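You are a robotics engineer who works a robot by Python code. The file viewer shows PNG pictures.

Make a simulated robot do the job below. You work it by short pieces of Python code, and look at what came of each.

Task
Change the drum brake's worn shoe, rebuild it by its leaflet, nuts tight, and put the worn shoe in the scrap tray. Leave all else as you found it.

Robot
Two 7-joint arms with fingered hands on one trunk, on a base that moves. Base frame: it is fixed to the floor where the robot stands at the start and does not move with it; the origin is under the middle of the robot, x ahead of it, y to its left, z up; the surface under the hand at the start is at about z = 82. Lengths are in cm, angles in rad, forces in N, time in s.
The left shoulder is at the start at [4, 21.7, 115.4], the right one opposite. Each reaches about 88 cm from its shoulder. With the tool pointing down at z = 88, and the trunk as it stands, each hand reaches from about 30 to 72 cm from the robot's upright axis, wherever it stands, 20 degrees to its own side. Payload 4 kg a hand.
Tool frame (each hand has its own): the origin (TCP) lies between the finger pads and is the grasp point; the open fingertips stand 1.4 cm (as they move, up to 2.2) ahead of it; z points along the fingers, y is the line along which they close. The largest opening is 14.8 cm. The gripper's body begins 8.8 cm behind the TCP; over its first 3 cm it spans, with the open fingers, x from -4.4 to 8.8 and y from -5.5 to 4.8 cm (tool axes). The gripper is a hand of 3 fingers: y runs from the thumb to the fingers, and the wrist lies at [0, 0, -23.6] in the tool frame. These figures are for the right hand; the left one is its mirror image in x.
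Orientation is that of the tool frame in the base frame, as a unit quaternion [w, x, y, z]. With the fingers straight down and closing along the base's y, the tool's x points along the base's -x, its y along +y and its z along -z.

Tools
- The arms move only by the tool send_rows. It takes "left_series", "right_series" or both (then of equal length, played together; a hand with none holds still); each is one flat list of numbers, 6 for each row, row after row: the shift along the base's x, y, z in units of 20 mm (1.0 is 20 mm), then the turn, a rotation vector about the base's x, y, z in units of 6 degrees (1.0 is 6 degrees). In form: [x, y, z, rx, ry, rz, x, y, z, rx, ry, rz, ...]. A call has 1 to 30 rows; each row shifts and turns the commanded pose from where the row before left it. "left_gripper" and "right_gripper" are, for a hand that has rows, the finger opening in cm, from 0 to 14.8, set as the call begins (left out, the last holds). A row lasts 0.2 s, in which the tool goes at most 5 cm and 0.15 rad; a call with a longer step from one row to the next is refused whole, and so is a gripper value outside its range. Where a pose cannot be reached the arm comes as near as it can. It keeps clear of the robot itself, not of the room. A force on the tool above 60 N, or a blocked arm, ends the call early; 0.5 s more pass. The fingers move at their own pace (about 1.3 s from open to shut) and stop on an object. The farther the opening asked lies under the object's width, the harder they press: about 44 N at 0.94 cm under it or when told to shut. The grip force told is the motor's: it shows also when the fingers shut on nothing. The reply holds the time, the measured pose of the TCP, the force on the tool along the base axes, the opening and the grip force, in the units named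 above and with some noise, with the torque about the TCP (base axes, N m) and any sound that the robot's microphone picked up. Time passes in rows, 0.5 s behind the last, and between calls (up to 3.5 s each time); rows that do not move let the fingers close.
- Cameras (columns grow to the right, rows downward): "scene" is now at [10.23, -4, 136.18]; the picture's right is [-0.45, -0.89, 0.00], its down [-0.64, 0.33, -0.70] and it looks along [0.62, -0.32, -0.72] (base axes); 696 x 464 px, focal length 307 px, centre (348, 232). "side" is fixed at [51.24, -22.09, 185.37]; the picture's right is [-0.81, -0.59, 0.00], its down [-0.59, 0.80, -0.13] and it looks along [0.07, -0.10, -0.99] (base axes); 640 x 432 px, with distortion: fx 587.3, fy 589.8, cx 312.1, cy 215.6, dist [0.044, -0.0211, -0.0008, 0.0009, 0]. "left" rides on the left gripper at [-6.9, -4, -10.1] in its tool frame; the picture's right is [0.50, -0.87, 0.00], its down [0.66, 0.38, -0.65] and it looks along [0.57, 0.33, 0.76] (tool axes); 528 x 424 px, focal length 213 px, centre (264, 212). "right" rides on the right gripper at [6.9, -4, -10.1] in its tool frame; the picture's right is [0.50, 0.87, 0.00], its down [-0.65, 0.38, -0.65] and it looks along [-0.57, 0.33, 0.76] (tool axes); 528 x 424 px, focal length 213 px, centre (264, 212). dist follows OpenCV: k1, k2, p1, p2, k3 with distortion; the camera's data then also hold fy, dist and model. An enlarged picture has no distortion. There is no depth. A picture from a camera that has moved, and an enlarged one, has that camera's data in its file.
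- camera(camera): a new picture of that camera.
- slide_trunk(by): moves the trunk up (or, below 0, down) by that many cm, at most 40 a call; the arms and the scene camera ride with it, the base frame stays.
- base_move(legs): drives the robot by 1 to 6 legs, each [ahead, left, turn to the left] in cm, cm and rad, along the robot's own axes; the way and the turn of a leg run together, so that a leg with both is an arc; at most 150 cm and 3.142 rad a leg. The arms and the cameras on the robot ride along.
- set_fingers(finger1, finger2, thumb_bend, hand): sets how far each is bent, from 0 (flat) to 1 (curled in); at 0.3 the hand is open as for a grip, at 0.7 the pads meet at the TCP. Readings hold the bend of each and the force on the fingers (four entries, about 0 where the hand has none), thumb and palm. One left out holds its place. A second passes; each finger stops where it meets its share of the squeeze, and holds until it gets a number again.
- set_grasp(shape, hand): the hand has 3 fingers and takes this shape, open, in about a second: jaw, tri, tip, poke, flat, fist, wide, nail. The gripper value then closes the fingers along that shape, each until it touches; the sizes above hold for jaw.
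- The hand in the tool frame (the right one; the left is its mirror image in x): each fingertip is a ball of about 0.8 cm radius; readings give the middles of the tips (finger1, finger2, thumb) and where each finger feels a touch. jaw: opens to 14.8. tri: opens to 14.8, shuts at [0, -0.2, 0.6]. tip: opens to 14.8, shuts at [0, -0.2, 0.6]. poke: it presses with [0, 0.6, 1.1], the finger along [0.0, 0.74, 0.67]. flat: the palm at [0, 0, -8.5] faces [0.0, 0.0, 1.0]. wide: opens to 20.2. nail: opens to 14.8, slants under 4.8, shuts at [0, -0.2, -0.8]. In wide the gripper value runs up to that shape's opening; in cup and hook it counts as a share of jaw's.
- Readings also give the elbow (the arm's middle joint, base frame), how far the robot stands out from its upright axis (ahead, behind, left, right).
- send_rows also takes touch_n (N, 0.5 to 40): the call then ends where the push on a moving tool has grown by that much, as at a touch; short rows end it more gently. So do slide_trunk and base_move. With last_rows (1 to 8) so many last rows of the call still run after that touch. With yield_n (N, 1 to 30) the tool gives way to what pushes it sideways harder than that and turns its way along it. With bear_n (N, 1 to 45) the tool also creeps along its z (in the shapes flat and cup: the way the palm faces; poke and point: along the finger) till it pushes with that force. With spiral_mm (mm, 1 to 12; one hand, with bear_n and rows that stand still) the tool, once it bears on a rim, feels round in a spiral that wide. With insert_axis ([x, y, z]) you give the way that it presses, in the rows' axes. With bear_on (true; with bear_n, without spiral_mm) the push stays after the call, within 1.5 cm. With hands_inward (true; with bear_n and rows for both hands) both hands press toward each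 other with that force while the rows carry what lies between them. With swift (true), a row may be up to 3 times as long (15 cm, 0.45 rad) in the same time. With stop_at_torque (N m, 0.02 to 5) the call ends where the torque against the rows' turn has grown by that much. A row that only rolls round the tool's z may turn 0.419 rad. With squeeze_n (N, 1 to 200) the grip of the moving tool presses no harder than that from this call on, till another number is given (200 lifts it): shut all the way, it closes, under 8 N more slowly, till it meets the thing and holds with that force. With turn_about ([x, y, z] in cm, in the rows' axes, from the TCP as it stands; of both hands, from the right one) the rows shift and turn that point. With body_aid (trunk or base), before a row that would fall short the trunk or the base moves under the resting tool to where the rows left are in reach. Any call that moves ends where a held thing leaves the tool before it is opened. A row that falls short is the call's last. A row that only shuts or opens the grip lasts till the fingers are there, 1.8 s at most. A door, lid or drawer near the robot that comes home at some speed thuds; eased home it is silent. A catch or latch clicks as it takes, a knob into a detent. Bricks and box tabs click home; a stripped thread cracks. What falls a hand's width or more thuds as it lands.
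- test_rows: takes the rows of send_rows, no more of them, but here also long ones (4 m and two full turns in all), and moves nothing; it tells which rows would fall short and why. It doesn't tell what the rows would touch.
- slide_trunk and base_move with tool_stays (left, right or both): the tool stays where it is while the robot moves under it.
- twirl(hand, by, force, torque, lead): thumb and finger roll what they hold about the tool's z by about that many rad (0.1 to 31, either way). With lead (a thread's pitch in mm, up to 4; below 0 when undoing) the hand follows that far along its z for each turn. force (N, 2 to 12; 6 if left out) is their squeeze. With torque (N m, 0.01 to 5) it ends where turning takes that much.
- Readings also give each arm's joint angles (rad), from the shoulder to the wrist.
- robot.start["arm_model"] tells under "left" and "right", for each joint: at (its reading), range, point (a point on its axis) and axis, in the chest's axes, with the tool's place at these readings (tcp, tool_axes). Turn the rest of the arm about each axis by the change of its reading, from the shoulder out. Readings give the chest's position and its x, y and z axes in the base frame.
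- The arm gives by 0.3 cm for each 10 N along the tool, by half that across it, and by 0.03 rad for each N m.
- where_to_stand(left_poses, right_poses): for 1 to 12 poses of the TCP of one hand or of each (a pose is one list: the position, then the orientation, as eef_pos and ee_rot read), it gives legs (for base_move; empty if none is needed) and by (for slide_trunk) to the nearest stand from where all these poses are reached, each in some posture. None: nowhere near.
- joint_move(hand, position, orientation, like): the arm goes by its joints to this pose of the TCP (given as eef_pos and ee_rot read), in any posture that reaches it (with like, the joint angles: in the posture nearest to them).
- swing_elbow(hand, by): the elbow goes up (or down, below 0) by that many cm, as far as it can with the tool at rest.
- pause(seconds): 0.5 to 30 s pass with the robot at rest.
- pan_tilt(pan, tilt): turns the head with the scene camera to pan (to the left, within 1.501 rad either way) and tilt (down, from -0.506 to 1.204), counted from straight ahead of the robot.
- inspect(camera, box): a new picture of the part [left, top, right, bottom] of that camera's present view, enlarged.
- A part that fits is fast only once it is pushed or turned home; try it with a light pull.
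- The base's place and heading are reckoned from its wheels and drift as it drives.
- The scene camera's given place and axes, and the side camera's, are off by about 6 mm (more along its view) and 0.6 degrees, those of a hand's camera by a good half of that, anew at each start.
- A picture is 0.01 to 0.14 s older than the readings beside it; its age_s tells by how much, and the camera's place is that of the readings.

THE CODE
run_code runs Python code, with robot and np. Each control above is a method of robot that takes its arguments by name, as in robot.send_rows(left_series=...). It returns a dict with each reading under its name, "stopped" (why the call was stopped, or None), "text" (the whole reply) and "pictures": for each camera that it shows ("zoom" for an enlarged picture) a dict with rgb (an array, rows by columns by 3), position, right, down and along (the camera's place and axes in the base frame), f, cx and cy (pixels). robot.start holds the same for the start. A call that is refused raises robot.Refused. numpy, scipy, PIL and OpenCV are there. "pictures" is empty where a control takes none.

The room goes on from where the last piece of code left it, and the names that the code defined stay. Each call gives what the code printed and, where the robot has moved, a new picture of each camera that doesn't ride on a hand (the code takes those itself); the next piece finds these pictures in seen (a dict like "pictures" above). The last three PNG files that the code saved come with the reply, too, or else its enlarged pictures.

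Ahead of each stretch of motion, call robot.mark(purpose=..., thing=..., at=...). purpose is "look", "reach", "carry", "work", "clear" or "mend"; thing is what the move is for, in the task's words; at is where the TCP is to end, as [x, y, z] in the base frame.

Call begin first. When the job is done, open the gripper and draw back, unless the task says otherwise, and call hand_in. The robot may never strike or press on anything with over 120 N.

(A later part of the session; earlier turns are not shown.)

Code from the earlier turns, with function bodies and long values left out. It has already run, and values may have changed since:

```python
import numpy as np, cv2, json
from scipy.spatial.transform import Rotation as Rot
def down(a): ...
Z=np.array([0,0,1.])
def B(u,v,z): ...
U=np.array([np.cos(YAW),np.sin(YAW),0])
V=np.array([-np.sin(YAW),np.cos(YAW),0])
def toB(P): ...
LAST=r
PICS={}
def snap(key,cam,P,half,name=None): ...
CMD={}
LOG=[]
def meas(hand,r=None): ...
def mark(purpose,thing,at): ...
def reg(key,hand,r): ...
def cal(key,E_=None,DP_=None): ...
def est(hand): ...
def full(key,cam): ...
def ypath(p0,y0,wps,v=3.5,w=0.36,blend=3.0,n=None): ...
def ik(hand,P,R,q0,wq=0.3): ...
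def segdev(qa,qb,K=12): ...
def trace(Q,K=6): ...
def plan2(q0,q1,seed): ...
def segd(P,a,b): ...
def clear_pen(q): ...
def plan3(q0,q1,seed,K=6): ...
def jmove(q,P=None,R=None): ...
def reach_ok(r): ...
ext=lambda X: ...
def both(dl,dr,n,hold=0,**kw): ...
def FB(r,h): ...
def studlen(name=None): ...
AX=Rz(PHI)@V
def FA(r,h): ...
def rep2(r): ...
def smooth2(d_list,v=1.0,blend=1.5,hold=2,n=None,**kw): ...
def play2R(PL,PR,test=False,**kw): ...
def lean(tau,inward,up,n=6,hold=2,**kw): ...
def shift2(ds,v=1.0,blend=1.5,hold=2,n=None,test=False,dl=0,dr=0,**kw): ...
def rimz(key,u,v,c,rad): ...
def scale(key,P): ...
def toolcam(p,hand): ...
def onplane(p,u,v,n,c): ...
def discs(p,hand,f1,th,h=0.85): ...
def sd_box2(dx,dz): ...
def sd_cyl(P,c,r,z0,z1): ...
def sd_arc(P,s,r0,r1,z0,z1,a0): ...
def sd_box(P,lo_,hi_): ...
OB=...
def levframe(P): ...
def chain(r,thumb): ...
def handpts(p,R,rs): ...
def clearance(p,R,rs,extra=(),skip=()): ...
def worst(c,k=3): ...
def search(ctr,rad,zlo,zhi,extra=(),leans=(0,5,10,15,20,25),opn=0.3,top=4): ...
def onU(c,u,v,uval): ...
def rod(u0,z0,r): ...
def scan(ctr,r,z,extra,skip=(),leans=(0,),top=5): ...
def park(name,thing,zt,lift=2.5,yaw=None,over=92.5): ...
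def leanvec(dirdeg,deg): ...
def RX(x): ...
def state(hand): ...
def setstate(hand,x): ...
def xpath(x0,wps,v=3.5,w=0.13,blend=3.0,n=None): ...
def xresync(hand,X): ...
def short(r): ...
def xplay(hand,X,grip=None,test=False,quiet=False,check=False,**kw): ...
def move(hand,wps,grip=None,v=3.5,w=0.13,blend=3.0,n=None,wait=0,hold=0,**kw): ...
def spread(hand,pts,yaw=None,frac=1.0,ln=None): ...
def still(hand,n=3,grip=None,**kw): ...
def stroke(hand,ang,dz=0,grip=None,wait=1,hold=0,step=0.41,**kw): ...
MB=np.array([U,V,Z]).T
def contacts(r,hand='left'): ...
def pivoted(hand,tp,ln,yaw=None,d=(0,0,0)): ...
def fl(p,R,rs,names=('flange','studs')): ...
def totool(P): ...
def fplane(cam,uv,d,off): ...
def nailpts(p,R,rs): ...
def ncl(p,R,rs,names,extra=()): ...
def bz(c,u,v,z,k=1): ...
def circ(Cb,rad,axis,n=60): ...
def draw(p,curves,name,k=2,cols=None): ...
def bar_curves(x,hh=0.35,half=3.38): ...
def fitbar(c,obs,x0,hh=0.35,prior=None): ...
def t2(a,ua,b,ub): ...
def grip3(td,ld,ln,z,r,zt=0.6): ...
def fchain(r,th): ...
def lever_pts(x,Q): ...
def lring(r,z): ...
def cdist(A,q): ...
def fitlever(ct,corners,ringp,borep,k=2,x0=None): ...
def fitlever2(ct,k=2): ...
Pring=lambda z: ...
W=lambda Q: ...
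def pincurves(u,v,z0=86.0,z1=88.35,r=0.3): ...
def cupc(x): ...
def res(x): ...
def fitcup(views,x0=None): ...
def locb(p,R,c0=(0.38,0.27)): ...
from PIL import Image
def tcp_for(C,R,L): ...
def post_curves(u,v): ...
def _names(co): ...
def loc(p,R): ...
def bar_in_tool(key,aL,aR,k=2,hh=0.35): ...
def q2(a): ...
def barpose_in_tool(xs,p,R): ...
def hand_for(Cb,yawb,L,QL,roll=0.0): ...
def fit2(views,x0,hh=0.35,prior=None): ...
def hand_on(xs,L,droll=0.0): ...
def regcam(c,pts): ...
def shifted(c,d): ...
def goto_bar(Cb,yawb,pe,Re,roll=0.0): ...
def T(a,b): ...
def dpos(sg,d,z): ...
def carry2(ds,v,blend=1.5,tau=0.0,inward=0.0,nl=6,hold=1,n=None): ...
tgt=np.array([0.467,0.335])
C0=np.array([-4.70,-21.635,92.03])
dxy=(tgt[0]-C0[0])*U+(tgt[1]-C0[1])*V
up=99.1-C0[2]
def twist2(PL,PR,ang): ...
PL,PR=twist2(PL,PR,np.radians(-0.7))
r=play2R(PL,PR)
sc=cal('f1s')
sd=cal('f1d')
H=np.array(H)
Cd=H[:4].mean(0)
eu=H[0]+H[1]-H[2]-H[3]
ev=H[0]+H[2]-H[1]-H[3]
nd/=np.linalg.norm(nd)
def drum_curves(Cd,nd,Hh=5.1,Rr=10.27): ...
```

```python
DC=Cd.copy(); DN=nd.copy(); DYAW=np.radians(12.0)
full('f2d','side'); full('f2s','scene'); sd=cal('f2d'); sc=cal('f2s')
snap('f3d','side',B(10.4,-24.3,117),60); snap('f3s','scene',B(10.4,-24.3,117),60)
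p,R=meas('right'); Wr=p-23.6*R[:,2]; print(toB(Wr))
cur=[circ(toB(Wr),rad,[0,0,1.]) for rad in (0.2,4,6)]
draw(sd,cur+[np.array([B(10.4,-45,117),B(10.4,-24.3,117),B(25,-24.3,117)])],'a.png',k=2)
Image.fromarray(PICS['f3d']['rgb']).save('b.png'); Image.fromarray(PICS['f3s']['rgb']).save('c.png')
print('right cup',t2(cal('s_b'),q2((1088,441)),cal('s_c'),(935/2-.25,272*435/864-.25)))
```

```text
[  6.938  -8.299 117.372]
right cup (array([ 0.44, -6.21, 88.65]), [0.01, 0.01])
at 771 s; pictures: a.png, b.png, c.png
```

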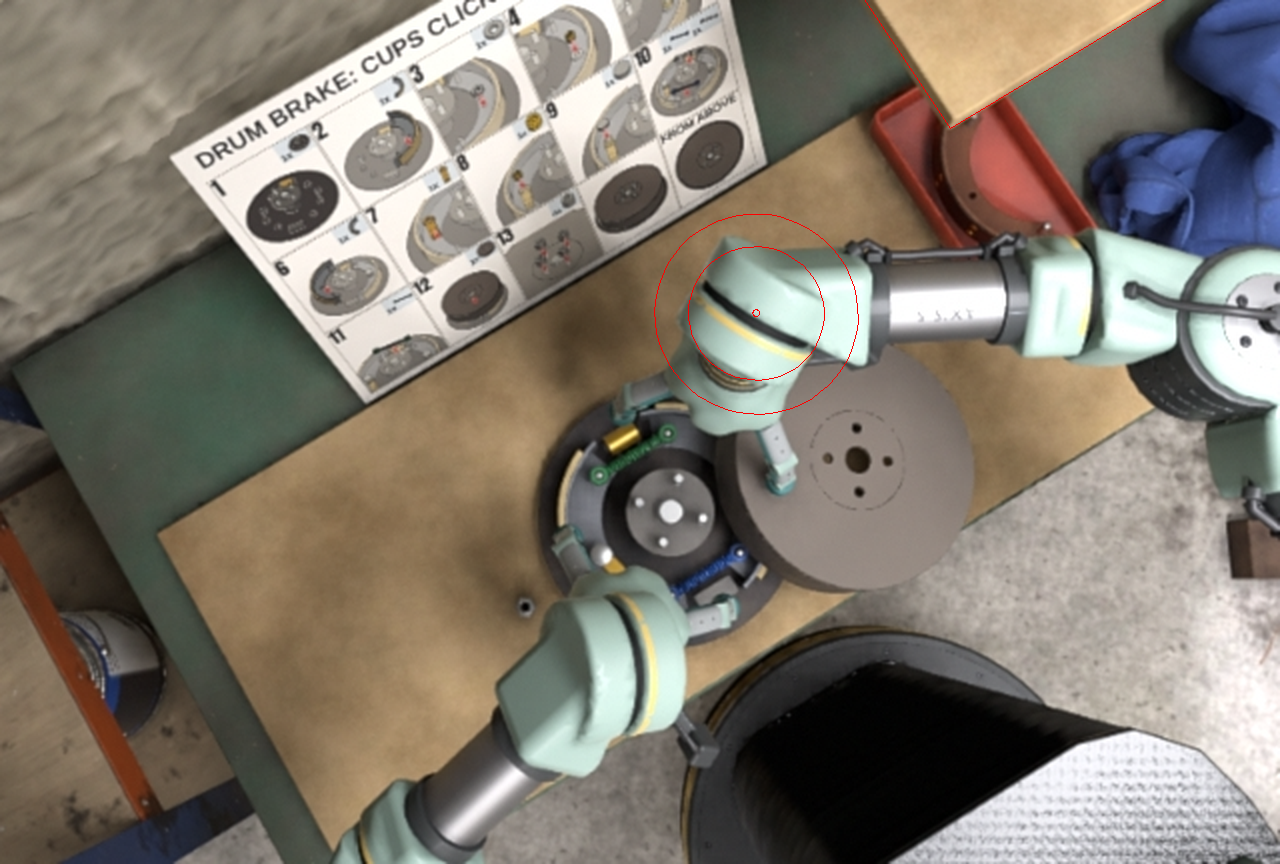

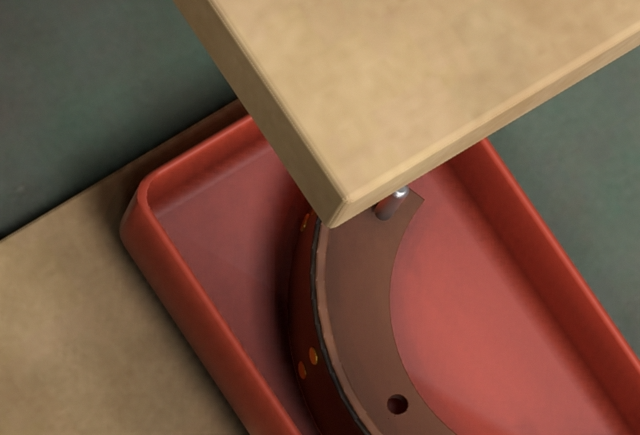

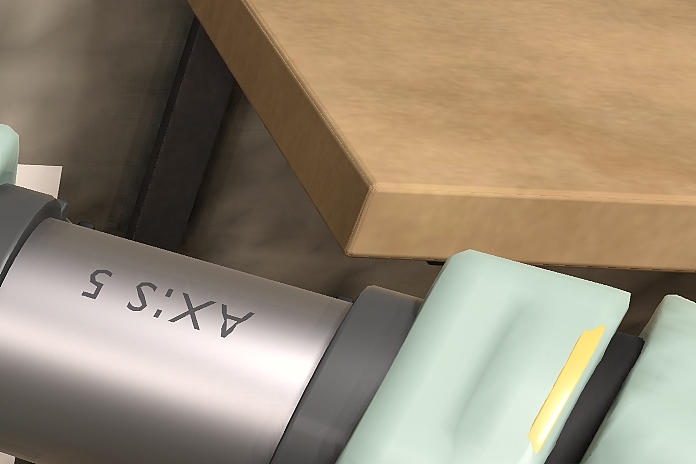

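```python
from scipy.spatial.transform import Slerp
BC=np.array([0.47,0.59,0])
OB['posts']=lambda P:sd_cyl(np.c_[np.abs(P[:,:2]),P[:,2]],(5.76,3.38),0.3,86,88)
def sd_drum(Pb,Cb,n,Hh=5.1,Rr=10.27):
    d=Pb-Cb; a=d@n; rr=np.linalg.norm(d-a[:,None]*n,axis=1); q=np.c_[rr-Rr,np.abs(a+Hh/2)-Hh/2]
    return np.linalg.norm(np.maximum(q,0),axis=1)+np.minimum(q.max(1),0)
def allclear(p,R,r_,Cb,n):
    F=handpts(toB(p),MB.T@R,[r_]*3); out={}
    out['drum']=[round(float(sd_drum(x,Cb,n).min()-0.8),2) for x in F]
    out['board']=round(float(min(x[:,2].min() for x in F)-0.88-83.3),2)
    out['tray']=round(float(min(sd_box(x,(1.2,-43.4,83),(20.9,-33.0,86.6)).min() for x in F)-0.9),2)
    out['brake']=worst(clearance(*loc(p,R),[r_]*3),1)[0]
    Wb=toB(p-23.6*R[:,2]); out['shelf']=round(float(sd_box(Wb[None],(10.4,-90,116),(40,-24.3,118))[0]-4.7),2)
    return out
def drum_grip(sg,Cb,n,depth,tau,gap,ang=np.radians(35),r_=7.3):
    nw=MB@n; Qd=Rot.align_vectors([nw],[Z])[0].as_matrix()
    ax=Qd@MB@np.array([-np.sin(ang),np.cos(ang),0]); at=np.cross(ax,nw)
    Rl=Qd@down((3.365 if sg>0 else 0.223)+ang-np.radians(35)); R=Rot.from_rotvec(-sg*at*tau).as_matrix()@Rl
    c_=B(*Cb)-depth*nw+sg*ax*(np.sqrt(11.07**2-(0.866*r_)**2)+gap)
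    return c_-R@np.array([0,0.5*r_,0.6]),R,ax
def rpath(p0,R0_,wps,v,w,n=None,blend=1.5):
    Ps=[p0]+[q[0] for q in wps]; Rs=Rot.from_matrix([R0_]+[q[1] for q in wps]); vs=v if hasattr(v,'__len__') else [v]*len(wps)
    ang=[(Rs[i+1]*Rs[i].inv()).magnitude() for i in range(len(wps))]; cum=np.r_[0,np.cumsum(np.maximum(ang,1e-5))]
    X=ypath(Ps[0],0.0,[(Ps[i+1],cum[i+1]) for i in range(len(wps))],v=vs,w=w,blend=blend,n=n); S_=Slerp(cum,Rs)
    return [(x[:3],S_(min(max(x[3],0),cum[-1])).as_matrix()) for x in X]
GL=drum_grip(1,DC,DN,3.0,0.17,0.45); GR=drum_grip(-1,DC,DN,3.0,0.04,0.45,r_=7.45); DAX=GL[2]; nw=MB@DN
print(toB(GL[0]),toB(GR[0]))
pl,Rl=CMD['left']; pr,Rr_=CMD['right']
print('cmd',toB(pl),toB(pr))
WL=[(pl+2.5*Z+1.5*AX,Rl),(GL[0]+4.5*nw+0.8*DAX,GL[1]),(GL[0]+2*nw+0.15*DAX,GL[1]),(GL[0],GL[1])]
WR=[(pr+3.2*Z,Rr_),(B(2.2,-19,96.3),Slerp([0,1],Rot.from_matrix([Rr_,GR[1]]))(0.6).as_matrix()),(GR[0]+5.5*nw-0.6*DAX,GR[1]),(GR[0]+2*nw-0.1*DAX,GR[1]),(GR[0],GR[1])]
PR=rpath(pr,Rr_,WR,[1.3,2.6,2.2,1.2,0.7],0.1); PL=rpath(pl,Rl,WL,[0.8,1.3,0.8,0.55],0.1,n=len(PR))
for i,(a,b) in enumerate(zip(PL,PR)):
    print(i,np.round(toB(a[0]),1),allclear(*a,7.3,DC,DN),'|',np.round(toB(b[0]),1),allclear(*b,7.45,DC,DN),round(np.linalg.norm(a[0]-b[0]),1))
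rt=play2R(PL,PR,test=True)
```

```text
[-11.352  -3.106  90.305] [  3.926 -24.321  86.41 ]
cmd [-4.713  7.961 93.678] [ 5.738 -7.36  93.728]
0 [-4.8  8.1 94.1] {'drum': [5.6, 12.76, 17.54], 'board': 8.7, 'tray': 35.55, 'brake': ('rimL', 4.81, 1), 'shelf': 33.02} | [ 5.7 -7.4 94.3] {'drum': [7.96, 0.25, 2.96], 'board': 8.92, 'tray': 19.69, 'brake': ('rimR', 5.05, 1), 'shelf': 11.1} 18.8
1 [-5.1  8.6 94.9] {'drum': [6.26, 13.3, 18.19], 'board': 9.55, 'tray': 36.2, 'brake': ('rimL', 5.65, 1), 'shelf': 33.52} | [ 5.7 -7.4 95.6] {'drum': [8.26, 1.47, 3.49], 'board': 10.18, 'tray': 20.13, 'brake': ('studs', 6.05, 1), 'shelf': 11.13} 19.3
2 [-5.5  8.9 95.7] {'drum': [6.83, 13.74, 18.75], 'board': 10.35, 'tray': 36.76, 'brake': ('studs', 6.43, 1), 'shelf': 33.95} | [ 5.7 -7.6 96.7] {'drum': [8.32, 2.6, 4.12], 'board': 11.28, 'tray': 20.32, 'brake': ('studs', 6.53, 0), 'shelf': 10.96} 19.9
3 [-6.   8.4 96.1] {'drum': [6.58, 13.25, 18.46], 'board': 10.72, 'tray': 36.48, 'brake': ('studs', 6.2, 1), 'shelf': 33.6} | [ 5.1 -9.6 96.8] {'drum': [6.8, 3.18, 4.05], 'board': 11.33, 'tray': 18.63, 'brake': ('studs', 6.39, 0), 'shelf': 8.88} 21.1
4 [-6.7  7.  95.9] {'drum': [5.55, 11.85, 17.36], 'board': 10.68, 'tray': 35.38, 'brake': ('studs', 5.23, 1), 'shelf': 32.52} | [  4.3 -12.   96.7] {'drum': [5.05, 3.61, 4.1], 'board': 11.08, 'tray': 16.43, 'brake': ('studs', 6.76, 0), 'shelf': 6.53} 22.0
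5 [-7.4  5.6 95.8] {'drum': [4.51, 10.35, 16.21], 'board': 10.59, 'tray': 34.24, 'brake': ('studs', 4.04, 1), 'shelf': 31.45} | [  3.6 -14.4  96.5] {'drum': [3.8, 4.04, 4.44], 'board': 10.84, 'tray': 14.29, 'brake': ('studs', 7.85, 0), 'shelf': 4.71} 22.8
6 [-8.1  4.2 95.6] {'drum': [3.6, 8.86, 15.11], 'board': 10.5, 'tray': 33.13, 'brake': ('studs', 3.01, 1), 'shelf': 30.48} | [  2.9 -16.8  96.4] {'drum': [3.4, 4.47, 5.02], 'board': 10.6, 'tray': 12.24, 'brake': ('rimR', 8.48, 0), 'shelf': 3.76} 23.7
7 [-8.9  2.8 95.5] {'drum': [2.83, 7.39, 14.04], 'board': 10.2, 'tray': 32.07, 'brake': ('studs', 2.46, 1), 'shelf': 29.62} | [  2.4 -19.1  96.1] {'drum': [3.64, 4.67, 5.73], 'board': 10.17, 'tray': 10.27, 'brake': ('rimR', 9.11, 0), 'shelf': 3.73} 24.6
8 [-9.6  1.3 95.3] {'drum': [2.22, 5.93, 13.03], 'board': 9.87, 'tray': 31.06, 'brake': ('studs', 2.46, 1), 'shelf': 28.89} | [  2.6 -20.9  95.1] {'drum': [3.26, 4.03, 6.39], 'board': 9.05, 'tray': 8.22, 'brake': ('rimR', 9.42, 0), 'shelf': 3.55} 25.4
9 [-10.3  -0.1  95.2] {'drum': [1.81, 4.51, 12.08], 'board': 9.54, 'tray': 30.1, 'brake': ('studs', 2.9, 1), 'shelf': 28.28} | [  3.1 -22.6  93.9] {'drum': [2.74, 3.26, 7.41], 'board': 7.82, 'tray': 6.16, 'brake': ('rimR', 10.01, 0), 'shelf': 3.35} 26.3
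10 [-11.1  -1.5  95. ] {'drum': [1.58, 3.17, 11.2], 'board': 9.21, 'tray': 29.19, 'brake': ('studs', 2.9, 1), 'shelf': 27.8} | [  3.5 -24.4  92.8] {'drum': [2.31, 2.48, 8.76], 'board': 6.59, 'tray': 4.15, 'brake': ('rimR', 10.94, 0), 'shelf': 3.17} 27.2
11 [-11.7  -2.9  94.8] {'drum': [1.49, 2.02, 10.43], 'board': 8.85, 'tray': 28.38, 'brake': ('studs', 3.36, 1), 'shelf': 27.48} | [  3.8 -25.8  91.6] {'drum': [2.01, 1.96, 9.97], 'board': 5.39, 'tray': 2.43, 'brake': ('rimR', 11.78, 0), 'shelf': 3.18} 27.9
12 [-12.   -3.5  94.2] {'drum': [1.16, 1.2, 9.94], 'board': 8.18, 'tray': 27.85, 'brake': ('studs', 3.39, 1), 'shelf': 27.29} | [  3.9 -25.8  90.5] {'drum': [1.25, 1.25, 10.02], 'board': 4.28, 'tray': 1.51, 'brake': ('rimR', 11.4, 0), 'shelf': 3.47} 27.6
13 [-11.8  -3.5  93.3] {'drum': [0.72, 0.72, 9.68], 'board': 7.24, 'tray': 27.57, 'brake': ('studs', 2.79, 1), 'shelf': 27.13} | [  3.9 -25.3  89.5] {'drum': [0.62, 0.61, 9.82], 'board': 3.2, 'tray': 1.2, 'brake': ('rimR', 10.71, 0), 'shelf': 3.92} 27.1
14 [-11.6  -3.5  92.4] {'drum': [0.56, 0.56, 9.48], 'board': 6.36, 'tray': 27.39, 'brake': ('studs', 2.33, 1), 'shelf': 27.03} | [  3.9 -25.   88.5] {'drum': [0.5, 0.49, 9.69], 'board': 2.24, 'tray': 1.23, 'brake': ('plate', 9.94, 0), 'shelf': 4.4} 26.8
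15 [-11.5  -3.4  91.6] {'drum': [0.46, 0.46, 9.37], 'board': 5.6, 'tray': 27.31, 'brake': ('studs', 2.1, 1), 'shelf': 27.01} | [  3.9 -24.7  87.7] {'drum': [0.43, 0.42, 9.54], 'board': 1.45, 'tray': 1.22, 'brake': ('plate', 9.31, 0), 'shelf': 4.83} 26.6
16 [-11.4  -3.2  91. ] {'drum': [0.42, 0.41, 9.3], 'board': 4.93, 'tray': 27.3, 'brake': ('flange', 1.77, 1), 'shelf': 27.05} | [  3.9 -24.5  87.1] {'drum': [0.4, 0.39, 9.1], 'board': 0.79, 'tray': 1.19, 'brake': ('plate', 8.83, 0), 'shelf': 5.22} 26.5
17 [-11.4  -3.1  90.5] {'drum': [0.39, 0.38, 9.05], 'board': 4.46, 'tray': 27.31, 'brake': ('flange', 1.46, 1), 'shelf': 27.09} | [  3.9 -24.4  86.6] {'drum': [0.38, 0.37, 8.8], 'board': 0.33, 'tray': 1.21, 'brake': ('plate', 8.52, 0), 'shelf': 5.5} 26.5
18 [-11.4  -3.1  90.3] {'drum': [0.37, 0.37, 8.94], 'board': 4.26, 'tray': 27.32, 'brake': ('flange', 1.34, 1), 'shelf': 27.11} | [  3.9 -24.3  86.4] {'drum': [0.37, 0.36, 8.67], 'board': 0.14, 'tray': 1.26, 'brake': ('plate', 8.39, 0), 'shelf': 5.62} 26.4
19 every row is in reach
at 771 s; pictures: scene, side
```

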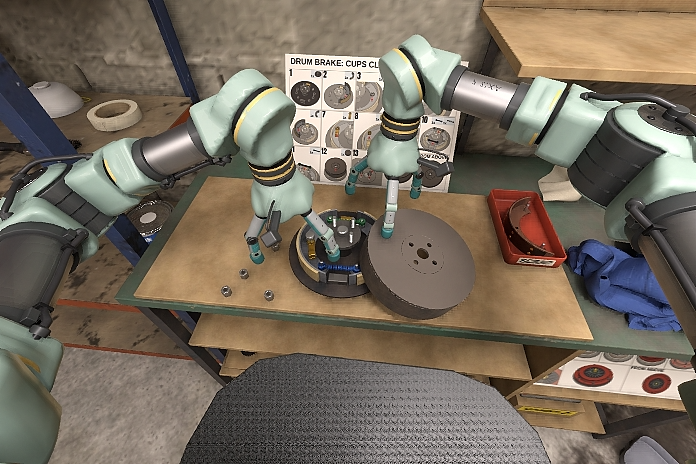

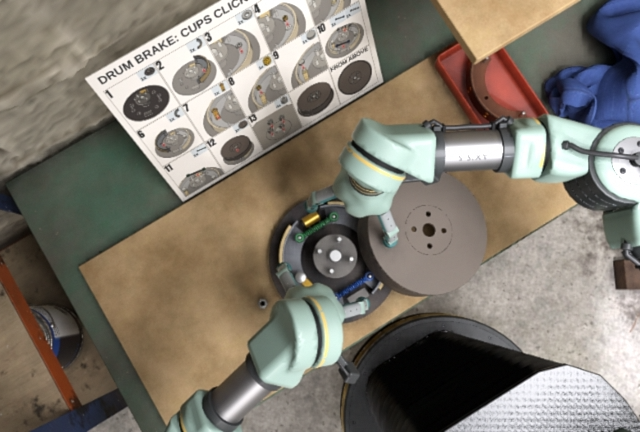

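```python
mark('mend','drum',GL[0])
r=play2R(PL[:14]+[PL[13]],PR[:14]+[PR[13]]); rep2(r)
for hnd in ('left','right'):
    p,R=est(hnd); print(hnd,np.round(toB(p),2),np.round(toB(CMD[hnd][0]),2),allclear(p,R,7.3 if hnd=='left' else 7.45,DC,DN))
snap('f4s','scene',B(-3,-13,89),120); snap('f4d','side',B(-3,-13,89),135)
Image.fromarray(PICS['f4s']['rgb']).resize((1392,928),Image.LANCZOS).save('a.png')
full('f4l','left'); reg('f4l','left',r); full('f4r','right'); reg('f4r','right',r)
draw(cal('f4l'),drum_curves(DC,DN)[:1],'b.png'); draw(cal('f4r'),drum_curves(DC,DN)[:2],'c.png')
```

```text
left B [-11.777  -3.428  93.28 ] yaw -2.927 tilt [0.195 0.029] F(t,a,z) [ 0.275  0.758 -0.3  ] T [-0.01, -0.02, -0.01] ff [0.1, 0.0] tips [[-6.36, 3.58, 0.63], [6.3, 3.53, 0.7]] touch z []
right B [  3.778 -25.089  89.36 ] yaw 0.211 tilt [0.144 0.238] F(t,a,z) [ 0.128 -0.337 -0.7  ] T [0.01, -0.02, 0.02] ff [0.1, 0.1] tips [[6.51, 3.7, 0.55], [-6.36, 3.63, 0.58]] touch z []
775.1 None []
left [-11.79  -3.38  93.24] [-11.81  -3.53  93.29] {'drum': [0.7, 0.91, 9.76], 'board': 7.28, 'tray': 27.62, 'brake': ('studs', 2.67, 1), 'shelf': 27.39}
right [  3.84 -25.07  89.38] [  3.86 -25.35  89.47] {'drum': [0.46, 0.38, 9.6], 'board': 3.14, 'tray': 1.45, 'brake': ('rimR', 10.38, 0), 'shelf': 3.84}
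at 775 s; pictures: scene, side, a.png, b.png, c.png
```

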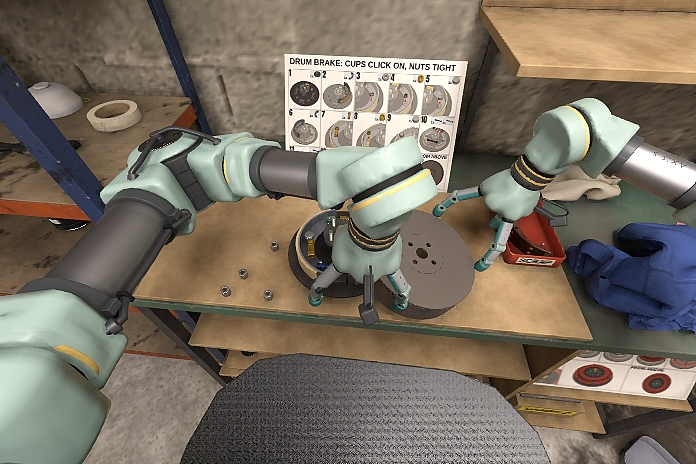

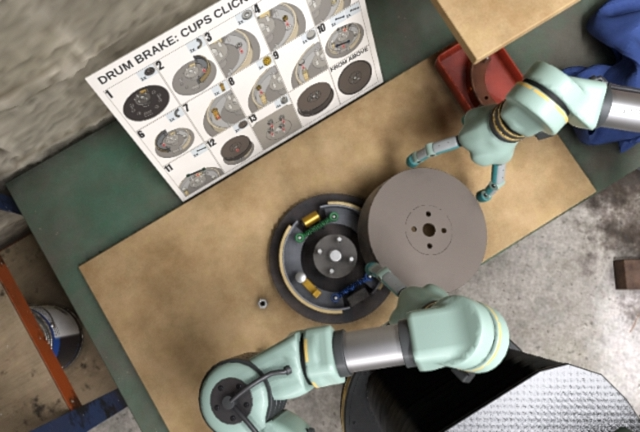

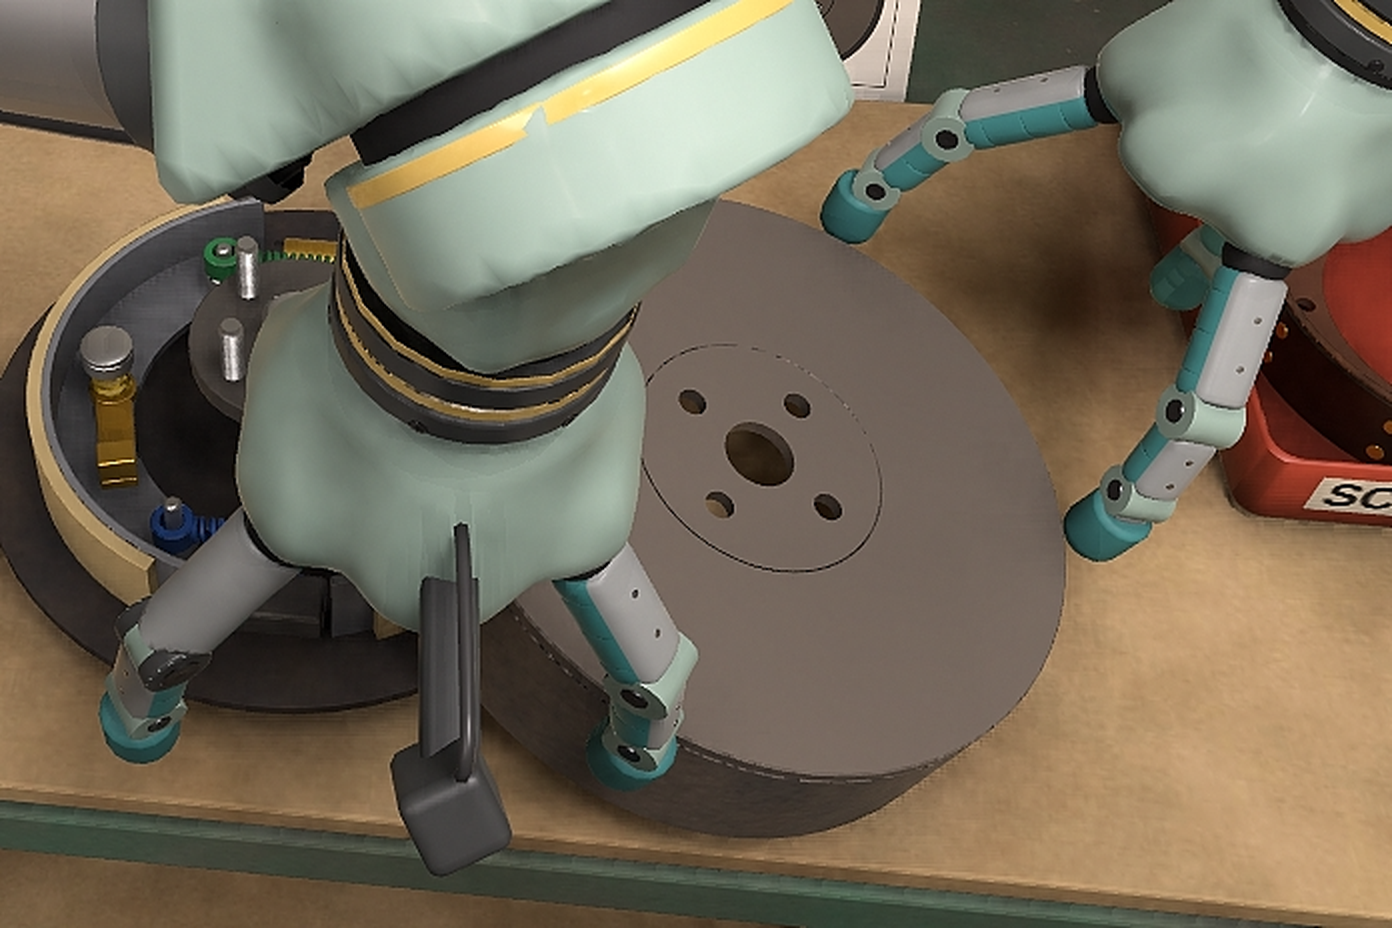

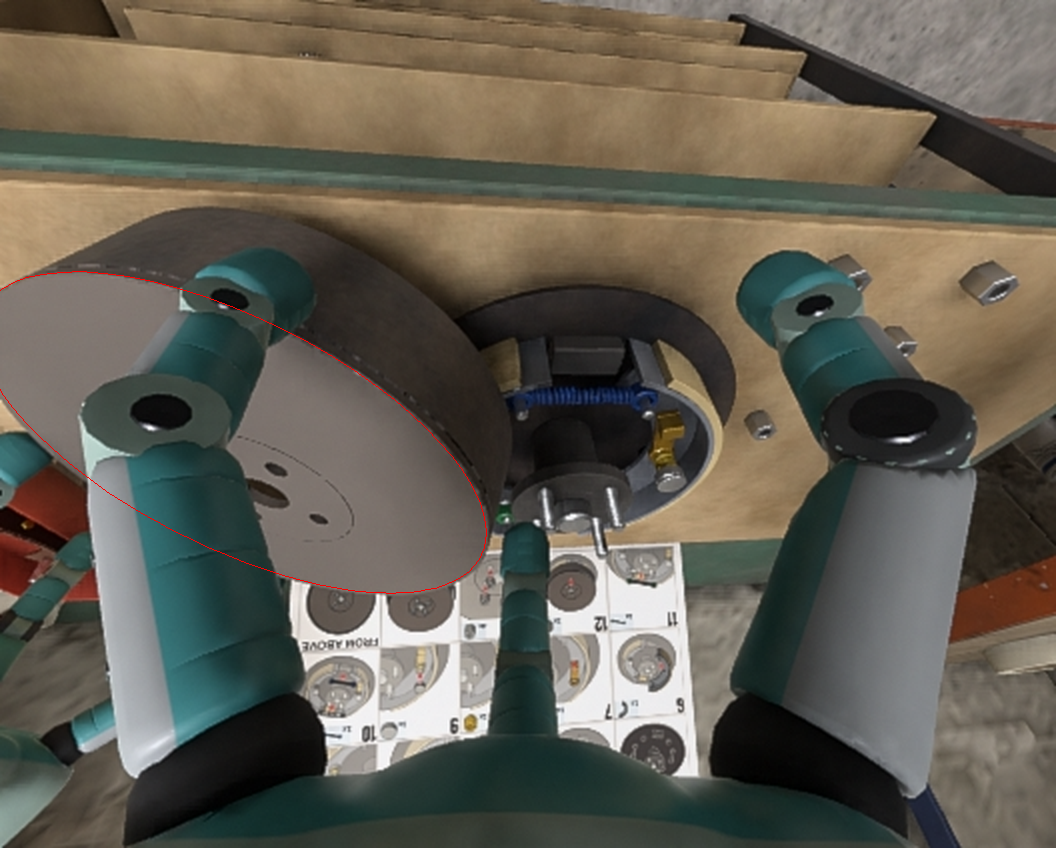

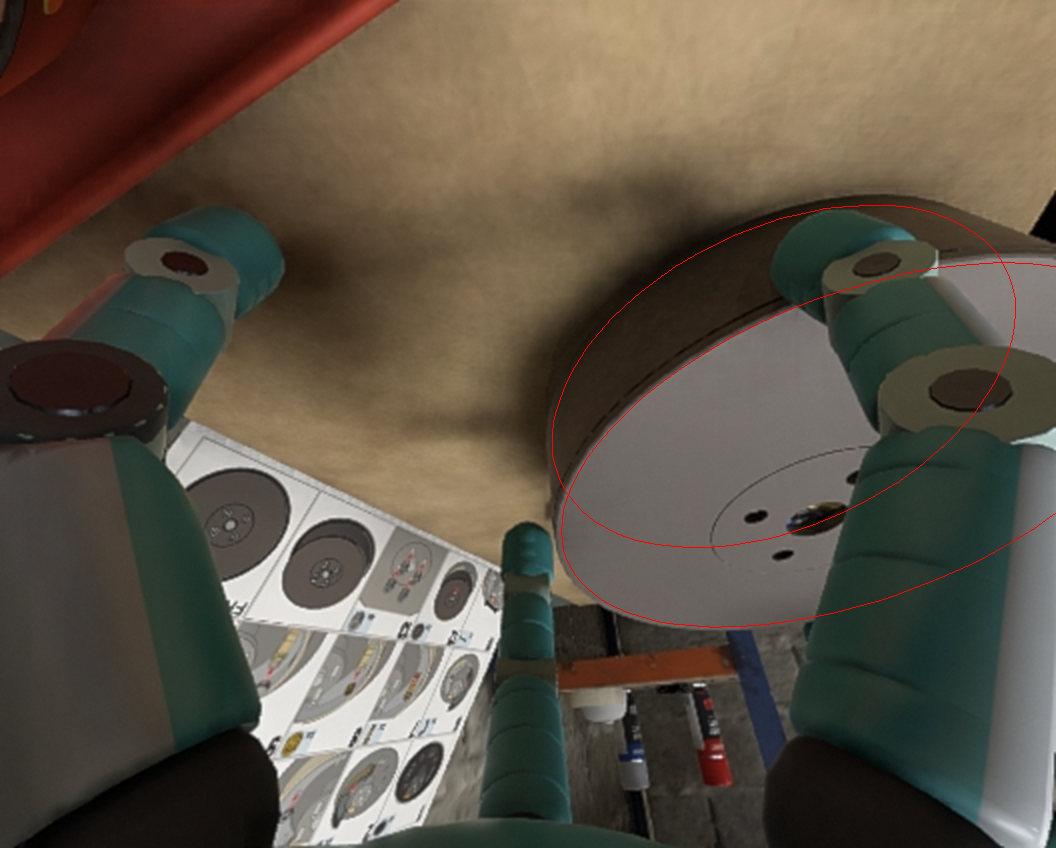

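```python
pl,Rl=CMD['left']; pr,Rr_=CMD['right']
eL=est('left')[0]-pl; eR=est('right')[0]-pr
TL=GL[0]-0.7*eL; TR=GR[0]-0.7*eR-0.1*DAX+0.15*Z
PR=rpath(pr,Rr_,[(TR+2.2*nw-0.1*DAX,GR[1]),(TR,GR[1])],[0.6,0.6],0.1); PL=rpath(pl,Rl,[(TL+2.2*nw+0.1*DAX,GL[1]),(TL,GL[1])],[0.6,0.6],0.1,n=len(PR))
mark('reach','drum',TL)
r=play2R(PL,PR,touch_n=8); rep2(r); print(r['left_finger forces'],r['right_finger forces'])
if not r['stopped']:
    n=5; PL=[(TL-1.7*DAX*(i+1)/n,GL[1]) for i in range(n)]; PR=[(TR+1.6*DAX*(i+1)/n,GR[1]) for i in range(n)]
    r=play2R(PL+[PL[-1]],PR+[PR[-1]]); rep2(r); print(r['left_finger forces'],r['right_finger forces'])
full('f5l','left'); reg('f5l','left',r); full('f5r','right'); reg('f5r','right',r)
draw(cal('f5l'),drum_curves(DC,DN)[:1],'b.png'); draw(cal('f5r'),drum_curves(DC,DN)[:1],'c.png')
```

```text
left B [-11.428  -3.146  90.22 ] yaw -2.927 tilt [0.195 0.029] F(t,a,z) [ 0.585 -0.133 -0.6  ] T [0.02, 0.0, -0.02] ff [0.0, 0.1] tips [[-6.36, 3.58, 0.63], [6.3, 3.53, 0.7]] touch z []
right B [  4.109 -24.285  86.49 ] yaw 0.213 tilt [0.146 0.238] F(t,a,z) [0.576 0.279 0.4  ] T [-0.02, 0.0, 0.01] ff [0.0, 0.1] tips [[6.51, 3.7, 0.55], [-6.36, 3.63, 0.58]] touch z []
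777.7 None []
[0.0, 0.1, 0.1, 0.0, 0.1, 0.0] [0.0, 0.1, 0.0, 0.0, 0.1, 0.1]
left B [-10.711  -4.084  89.93 ] yaw -2.929 tilt [0.195 0.033] F(t,a,z) [ 1.627 12.552  3.9  ] T [-0.19, -0.01, -0.1] ff [7.7, 5.7] tips [[-6.37, 3.14, 0.58], [6.51, 3.34, 0.59]] touch z [-1.96, 0.72]
right B [  3.347 -23.527  86.69 ] yaw 0.206 tilt [0.144 0.242] F(t,a,z) [ -0.311 -13.98   -1.9  ] T [0.31, 0.1, 0.04] ff [6.2, 7.5] tips [[6.61, 3.42, 0.6], [-6.65, 3.38, 0.62]] touch z [-1.62, -2.26]
779.6 None []
[7.7, 5.7, 0.0, 0.0, 0.0, 0.0] [6.2, 7.5, 0.1, 0.0, 0.1, 0.1]
at 780 s; pictures: scene, side, b.png, c.png
```

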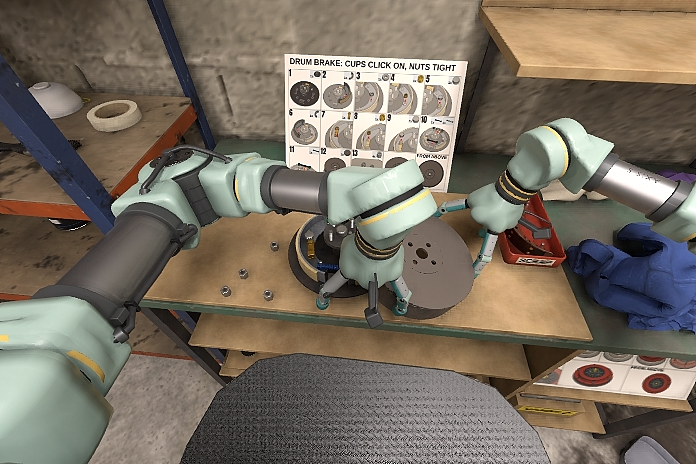

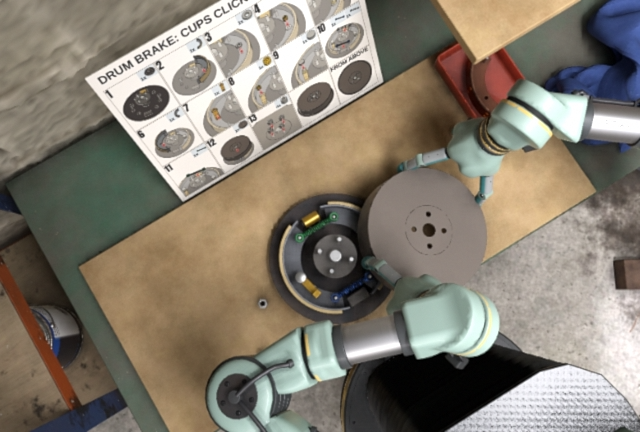

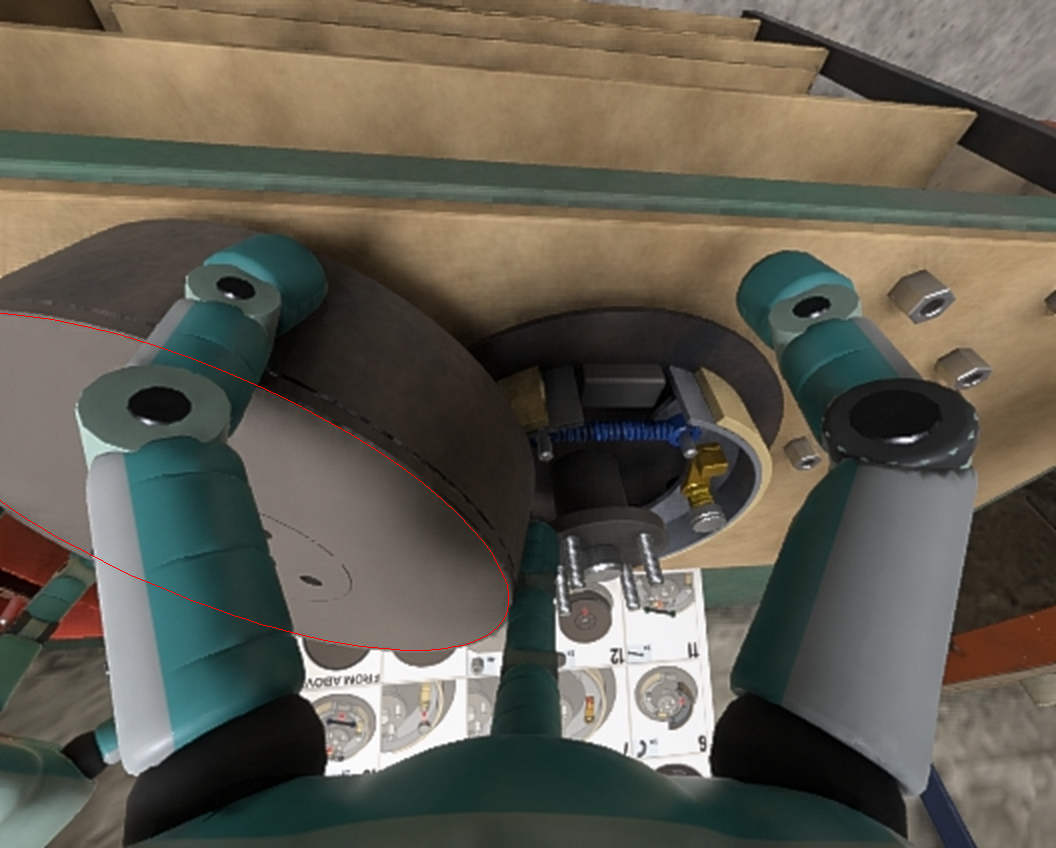

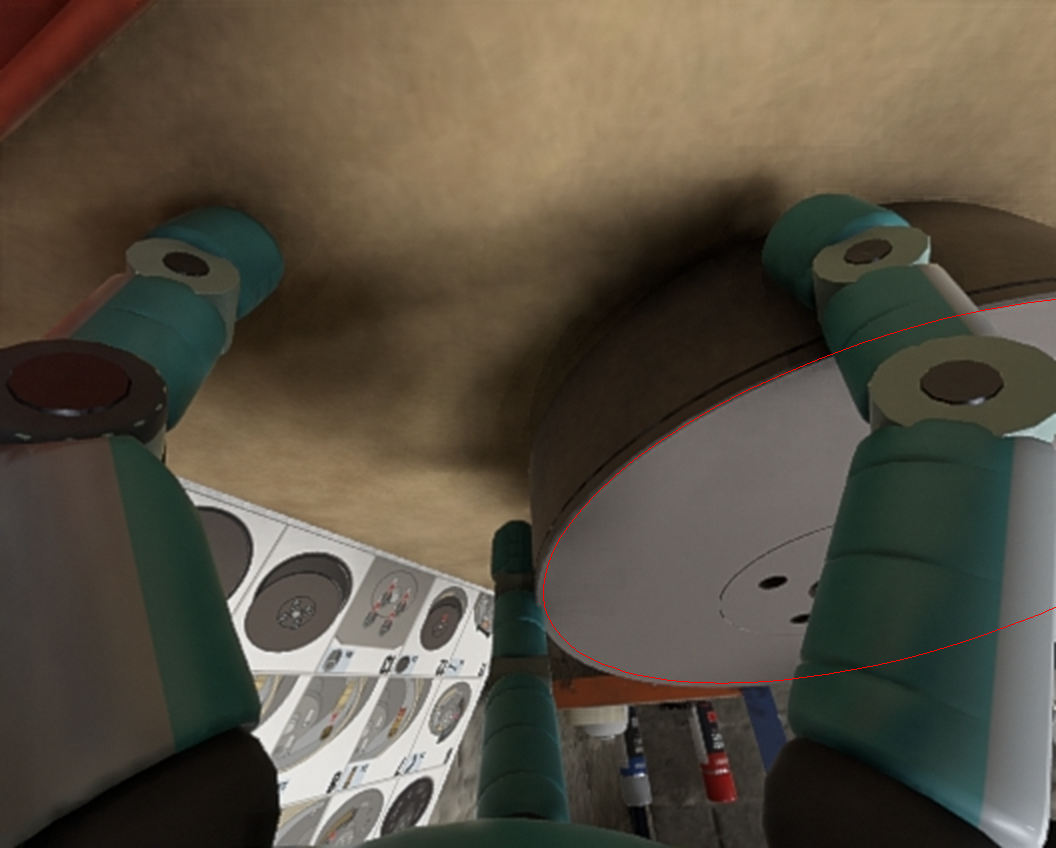

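```python
for r_ in LOG:
    if 228<r_['time_s']<275 and 'left_eef_pos' in r_:
        print(r_['time_s'],(r_['stopped'] or '')[:60])
        for hnd in ('left','right'):
            p,R=meas(hnd,r_); f=np.array(r_.get(hnd+'_mean force') or r_[hnd+'_force'])
            print('   ',hnd[0],r_[hnd+'_shape'],np.round(toB(p),2),'tiltV',round(float(R[:,2]@V),3),'F',np.round(MB.T@f,1),r_[hnd+'_bend'],r_[hnd+'_fingertips'][:2],'ff',r_[hnd+'_finger forces'][:2],'tz',[t[2] for t in r_.get(hnd+'_touch') or [] if t])
```

```text
228.1 
    l tip [-6.57 18.92 94.64] tiltV -0.005 F [ 0.3 -0.5 -0.1] [0.65, 0.65, 0.65] [[-1.56, 0.94, 0.58], [1.54, 0.9, 0.64]] ff [0.1, 0.0] tz []
    r jaw [  0.33 -13.62  96.04] tiltV 0.002 F [-0.6  0.2 -0.2] [0.35, 0.35, 0.35] [[6.22, 3.63, 0.56], [-6.23, 3.63, 0.64]] ff [0.1, 0.1] tz []
230.9 
    l tip [ 0.53 13.8  89.8 ] tiltV -0.0 F [ 0.2  0.2 -0.1] [0.35, 0.35, 0.36] [[-6.31, 3.61, 0.66], [6.33, 3.6, 0.59]] ff [0.1, 0.0] tz []
    r jaw [  0.28 -13.65  89.92] tiltV 0.002 F [-0.8  0.   0.3] [0.35, 0.35, 0.35] [[6.22, 3.63, 0.56], [-6.23, 3.63, 0.64]] ff [0.0, 0.0] tz []
232.4 
    l fingers [ 0.53 13.79 89.79] tiltV -0.0 F [ 0.1 -0.1 -0.2] [0.35, 0.35, 0.08] [[-6.31, 3.61, 0.66], [6.33, 3.6, 0.59]] ff [0.0, 0.0] tz []
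    r jaw [  0.3  -13.62  89.89] tiltV 0.002 F [0.1 0.2 0. ] [0.35, 0.35, 0.35] [[6.22, 3.63, 0.56], [-6.23, 3.63, 0.64]] ff [0.0, 0.0] tz []
233.9 
    l fingers [ 0.53 13.79 89.79] tiltV -0.0 F [-0.1  0.   0. ] [0.35, 0.35, 0.38] [[-6.31, 3.61, 0.66], [6.33, 3.6, 0.59]] ff [0.0, 0.1] tz []
    r jaw [  0.3  -13.62  89.89] tiltV 0.002 F [-0.1 -0.  -0.1] [0.35, 0.35, 0.35] [[6.22, 3.63, 0.56], [-6.23, 3.63, 0.64]] ff [0.0, 0.0] tz []
236.8 
    l fingers [ 0.34 13.15 89.92] tiltV -0.0 F [-0.1  0.1 -0. ] [0.35, 0.35, 1.0] [[-6.31, 3.61, 0.66], [6.33, 3.6, 0.59]] ff [0.0, 0.0] tz []
    r jaw [  0.46 -12.93  90.11] tiltV 0.002 F [-0.1 -0.3  0. ] [0.35, 0.35, 0.35] [[6.22, 3.63, 0.56], [-6.23, 3.63, 0.64]] ff [0.0, 0.1] tz []
238.9 
    l fingers [ 0.39 12.48 90.01] tiltV 0.0 F [0.3 2.9 0.2] [0.35, 0.35, 1.0] [[-6.29, 3.52, 0.62], [6.39, 3.38, 0.6]] ff [1.4, 1.8] tz [0.35, 0.21]
    r jaw [  0.34 -12.26  89.74] tiltV -0.0 F [-0.1 -2.  -0.3] [0.35, 0.35, 0.35] [[6.22, 3.63, 0.56], [-6.42, 3.6, 0.66]] ff [1.4, 1.9] tz [0.2, 0.23]
241.0 
    l fingers [ 0.33 12.07 89.92] tiltV 0.002 F [-0.2  7.6 -0.1] [0.36, 0.36, 1.0] [[-6.41, 3.24, 0.57], [6.44, 3.14, 0.66]] ff [3.9, 3.8] tz [0.28, 0.35]
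    r jaw [  0.39 -12.16  89.81] tiltV -0.003 F [ -0.4 -10.5   0.6] [0.35, 0.35, 0.35] [[6.26, 3.52, 0.61], [-6.34, 3.45, 0.66]] ff [6.7, 5.7] tz [0.19, 0.16]
243.0 
    l fingers [ 0.26 11.38 90.02] tiltV 0.002 F [ 0.3 15.1  0.5] [0.37, 0.36, 1.0] [[-6.45, 2.62, 0.64], [6.58, 2.69, 0.56]] ff [7.3, 7.3] tz [0.21, 0.09]
    r jaw [  0.41 -12.14  89.86] tiltV -0.005 F [ -1.5 -18.3  -0.4] [0.35, 0.35, 0.35] [[6.42, 3.45, 0.61], [-6.3, 3.58, 0.6]] ff [10.6, 8.8] tz [0.18, 0.3]
245.3 
    l fingers [ 0.33 11.22 90.8 ] tiltV 0.004 F [ 0.  11.1 -0.9] [0.35, 0.35, 1.0] [[-6.86, 2.81, 0.43], [6.74, 2.81, 0.49]] ff [6.2, 6.3] tz [0.54, 0.6]
    r jaw [  0.41 -11.99  90.22] tiltV -0.017 F [ -0.3 -19.1  -8. ] [0.34, 0.34, 0.35] [[6.34, 3.73, 0.61], [-6.47, 3.65, 0.62]] ff [12.3, 10.3] tz [0.5, 0.45]
247.8 
    l fingers [ 0.34 13.15 89.05] tiltV -0.004 F [-0.6  4.2  2.1] [0.32, 0.31, 1.0] [[-6.61, 4.39, 0.28], [6.76, 4.4, 0.36]] ff [2.7, 2.9] tz [0.04, -0.01]
    r jaw [  0.21 -12.75  89.2 ] tiltV 0.004 F [ 1.  -2.7  1.5] [0.36, 0.36, 0.35] [[5.96, 3.85, 0.73], [-6.04, 3.75, 0.69]] ff [1.8, 1.7] tz [0.21, -0.14]
250.1 
    l fingers [ 0.29 12.54 89.07] tiltV -0.002 F [-0.5 18.   3.7] [0.33, 0.32, 1.0] [[-6.67, 3.82, 0.41], [6.88, 3.89, 0.33]] ff [9.3, 8.5] tz [-0.08, -0.09]
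    r jaw [  0.49 -12.01  88.94] tiltV 0.0 F [  0.  -10.1   0.9] [0.35, 0.35, 0.35] [[6.4, 3.41, 0.64], [-6.4, 3.49, 0.58]] ff [7.0, 6.5] tz [-0.22, -0.14]
252.2 
    l fingers [ 0.45 12.08 89.19] tiltV -0.002 F [-0.8 24.4  4. ] [0.34, 0.33, 1.0] [[-6.68, 3.49, 0.43], [6.89, 3.54, 0.37]] ff [12.6, 11.4] tz [-0.24, -0.38]
    r jaw [  0.46 -11.92  88.94] tiltV -0.002 F [ -1.3 -24.    1.5] [0.35, 0.35, 0.35] [[6.4, 3.41, 0.64], [-6.4, 3.49, 0.58]] ff [14.8, 11.9] tz [-0.21, -0.1]
254.1 
    l fingers [ 0.36 12.06 89.6 ] tiltV 0.017 F [ 0.  21.6 -9.1] [0.34, 0.32, 1.0] [[-6.74, 3.35, 0.5], [6.9, 3.53, 0.33]] ff [11.9, 11.9] tz [-0.06, -0.19]
    r jaw [  0.4  -12.02  89.17] tiltV -0.022 F [ -2.3 -26.3 -10.9] [0.35, 0.35, 0.35] [[6.42, 3.58, 0.56], [-6.4, 3.6, 0.5]] ff [18.2, 13.8] tz [-0.18, -0.21]
255.9 
    l fingers [ 0.43 11.66 90.09] tiltV 0.021 F [-0.2 25.3 -8.7] [0.34, 0.33, 1.0] [[-6.94, 3.13, 0.51], [7.11, 3.28, 0.43]] ff [14.7, 13.7] tz [0.42, 0.45]
    r jaw [  0.37 -12.02  89.66] tiltV -0.026 F [ -2.  -28.8 -12.4] [0.35, 0.35, 0.35] [[6.28, 3.6, 0.65], [-6.43, 3.58, 0.67]] ff [20.1, 16.0] tz [-0.02, 0.0]
258.6 
    l fingers [ 0.34 13.26 88.88] tiltV -0.004 F [0.3 5.6 2.1] [0.31, 0.3, 1.0] [[-6.55, 4.58, 0.23], [6.91, 4.68, 0.23]] ff [3.2, 3.0] tz [-0.08, -0.1]
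    r jaw [  0.31 -12.78  88.81] tiltV 0.006 F [-1.8 -8.6  3.7] [0.35, 0.36, 0.34] [[5.99, 4.08, 0.57], [-5.96, 3.89, 0.69]] ff [7.3, 5.4] tz [0.4, 0.43]
261.3 
    l fingers [ 0.43 11.42 88.95] tiltV -0.011 F [-1.8 36.8  7.1] [0.35, 0.34, 1.0] [[-6.87, 2.88, 0.4], [6.97, 3.07, 0.41]] ff [20.2, 17.2] tz [-0.76, -0.75]
    r jaw [  0.43 -11.6   88.58] tiltV 0.002 F [ -1.1 -28.    1.7] [0.35, 0.35, 0.35] [[6.6, 3.26, 0.66], [-6.62, 3.23, 0.47]] ff [16.3, 14.2] tz [-0.08, -0.33]
263.0 
    l fingers [ 0.33 11.3  89.11] tiltV -0.001 F [-0.4 41.7  2.7] [0.36, 0.34, 1.0] [[-6.88, 2.57, 0.53], [7.01, 2.87, 0.41]] ff [22.1, 19.6] tz [-0.67, -0.86]
    r jaw [  0.43 -11.58  88.62] tiltV 0.0 F [ -1.4 -45.9   3. ] [0.35, 0.35, 0.35] [[6.67, 3.29, 0.62], [-6.52, 3.28, 0.57]] ff [25.7, 23.2] tz [-0.08, -0.14]
264.9 
    l fingers [ 0.35 11.04 89.77] tiltV 0.021 F [ -1.   36.8 -10.5] [0.35, 0.33, 1.0] [[-6.9, 2.49, 0.59], [7.08, 2.78, 0.44]] ff [20.5, 18.9] tz [0.04, -0.11]
    r jaw [  0.45 -11.64  89.27] tiltV -0.024 F [ -0.9 -41.7 -14. ] [0.35, 0.35, 0.35] [[6.67, 3.29, 0.62], [-6.46, 3.35, 0.59]] ff [23.8, 22.9] tz [-0.33, 0.1]
266.8 
    l fingers [ 0.47 10.31 89.97] tiltV 0.022 F [-0.1 44.6 -7.1] [0.37, 0.35, 1.0] [[-6.95, 1.73, 0.41], [7.24, 2.12, 0.36]] ff [22.5, 24.3] tz [0.44, 0.11]
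    r jaw [  0.46 -11.37  89.27] tiltV -0.02 F [ -1.4 -45.7 -10.6] [0.35, 0.35, 0.35] [[6.61, 2.96, 0.59], [-6.49, 3.2, 0.61]] ff [25.4, 24.0] tz [-0.49, -0.02]
269.6 stopped in row 10 (left hand): the held thing left the tool;
    l fingers [ 0.3  14.27 89.32] tiltV 0.0 F [0.2 1.7 0. ] [0.33, 0.31, 1.0] [[-5.94, 4.92, 0.32], [6.42, 5.18, 0.22]] ff [0.0, 0.9] tz [0.24]
    r jaw [  0.56 -13.96  89.  ] tiltV -0.001 F [-0.7 -0.2 -0.5] [0.38, 0.38, 0.36] [[5.12, 4.43, 0.74], [-5.39, 4.19, 0.76]] ff [0.0, 0.1] tz []
274.0 
    l tip [-7.64 11.27 88.81] tiltV -0.001 F [-0.3  0.4 -0.5] [0.35, 0.35, 0.35] [[-6.24, 3.7, 0.57], [6.36, 3.64, 0.69]] ff [0.0, 0.1] tz []
    r jaw [  8.38 -10.95  88.86] tiltV -0.005 F [0.3 0.9 0.2] [0.35, 0.35, 0.35] [[6.25, 3.61, 0.61], [-6.36, 3.66, 0.6]] ff [0.0, 0.0] tz []
at 780 s; pictures: none, as the robot has not moved
```

```python
p=snap('k_sc0','scene',B(-2,-9,90),110,'a.png')
p=snap('k_sd0','side',B(-2,-9,90),150,'b.png')
```

```text
at 780 s; pictures: a.png, b.png
```

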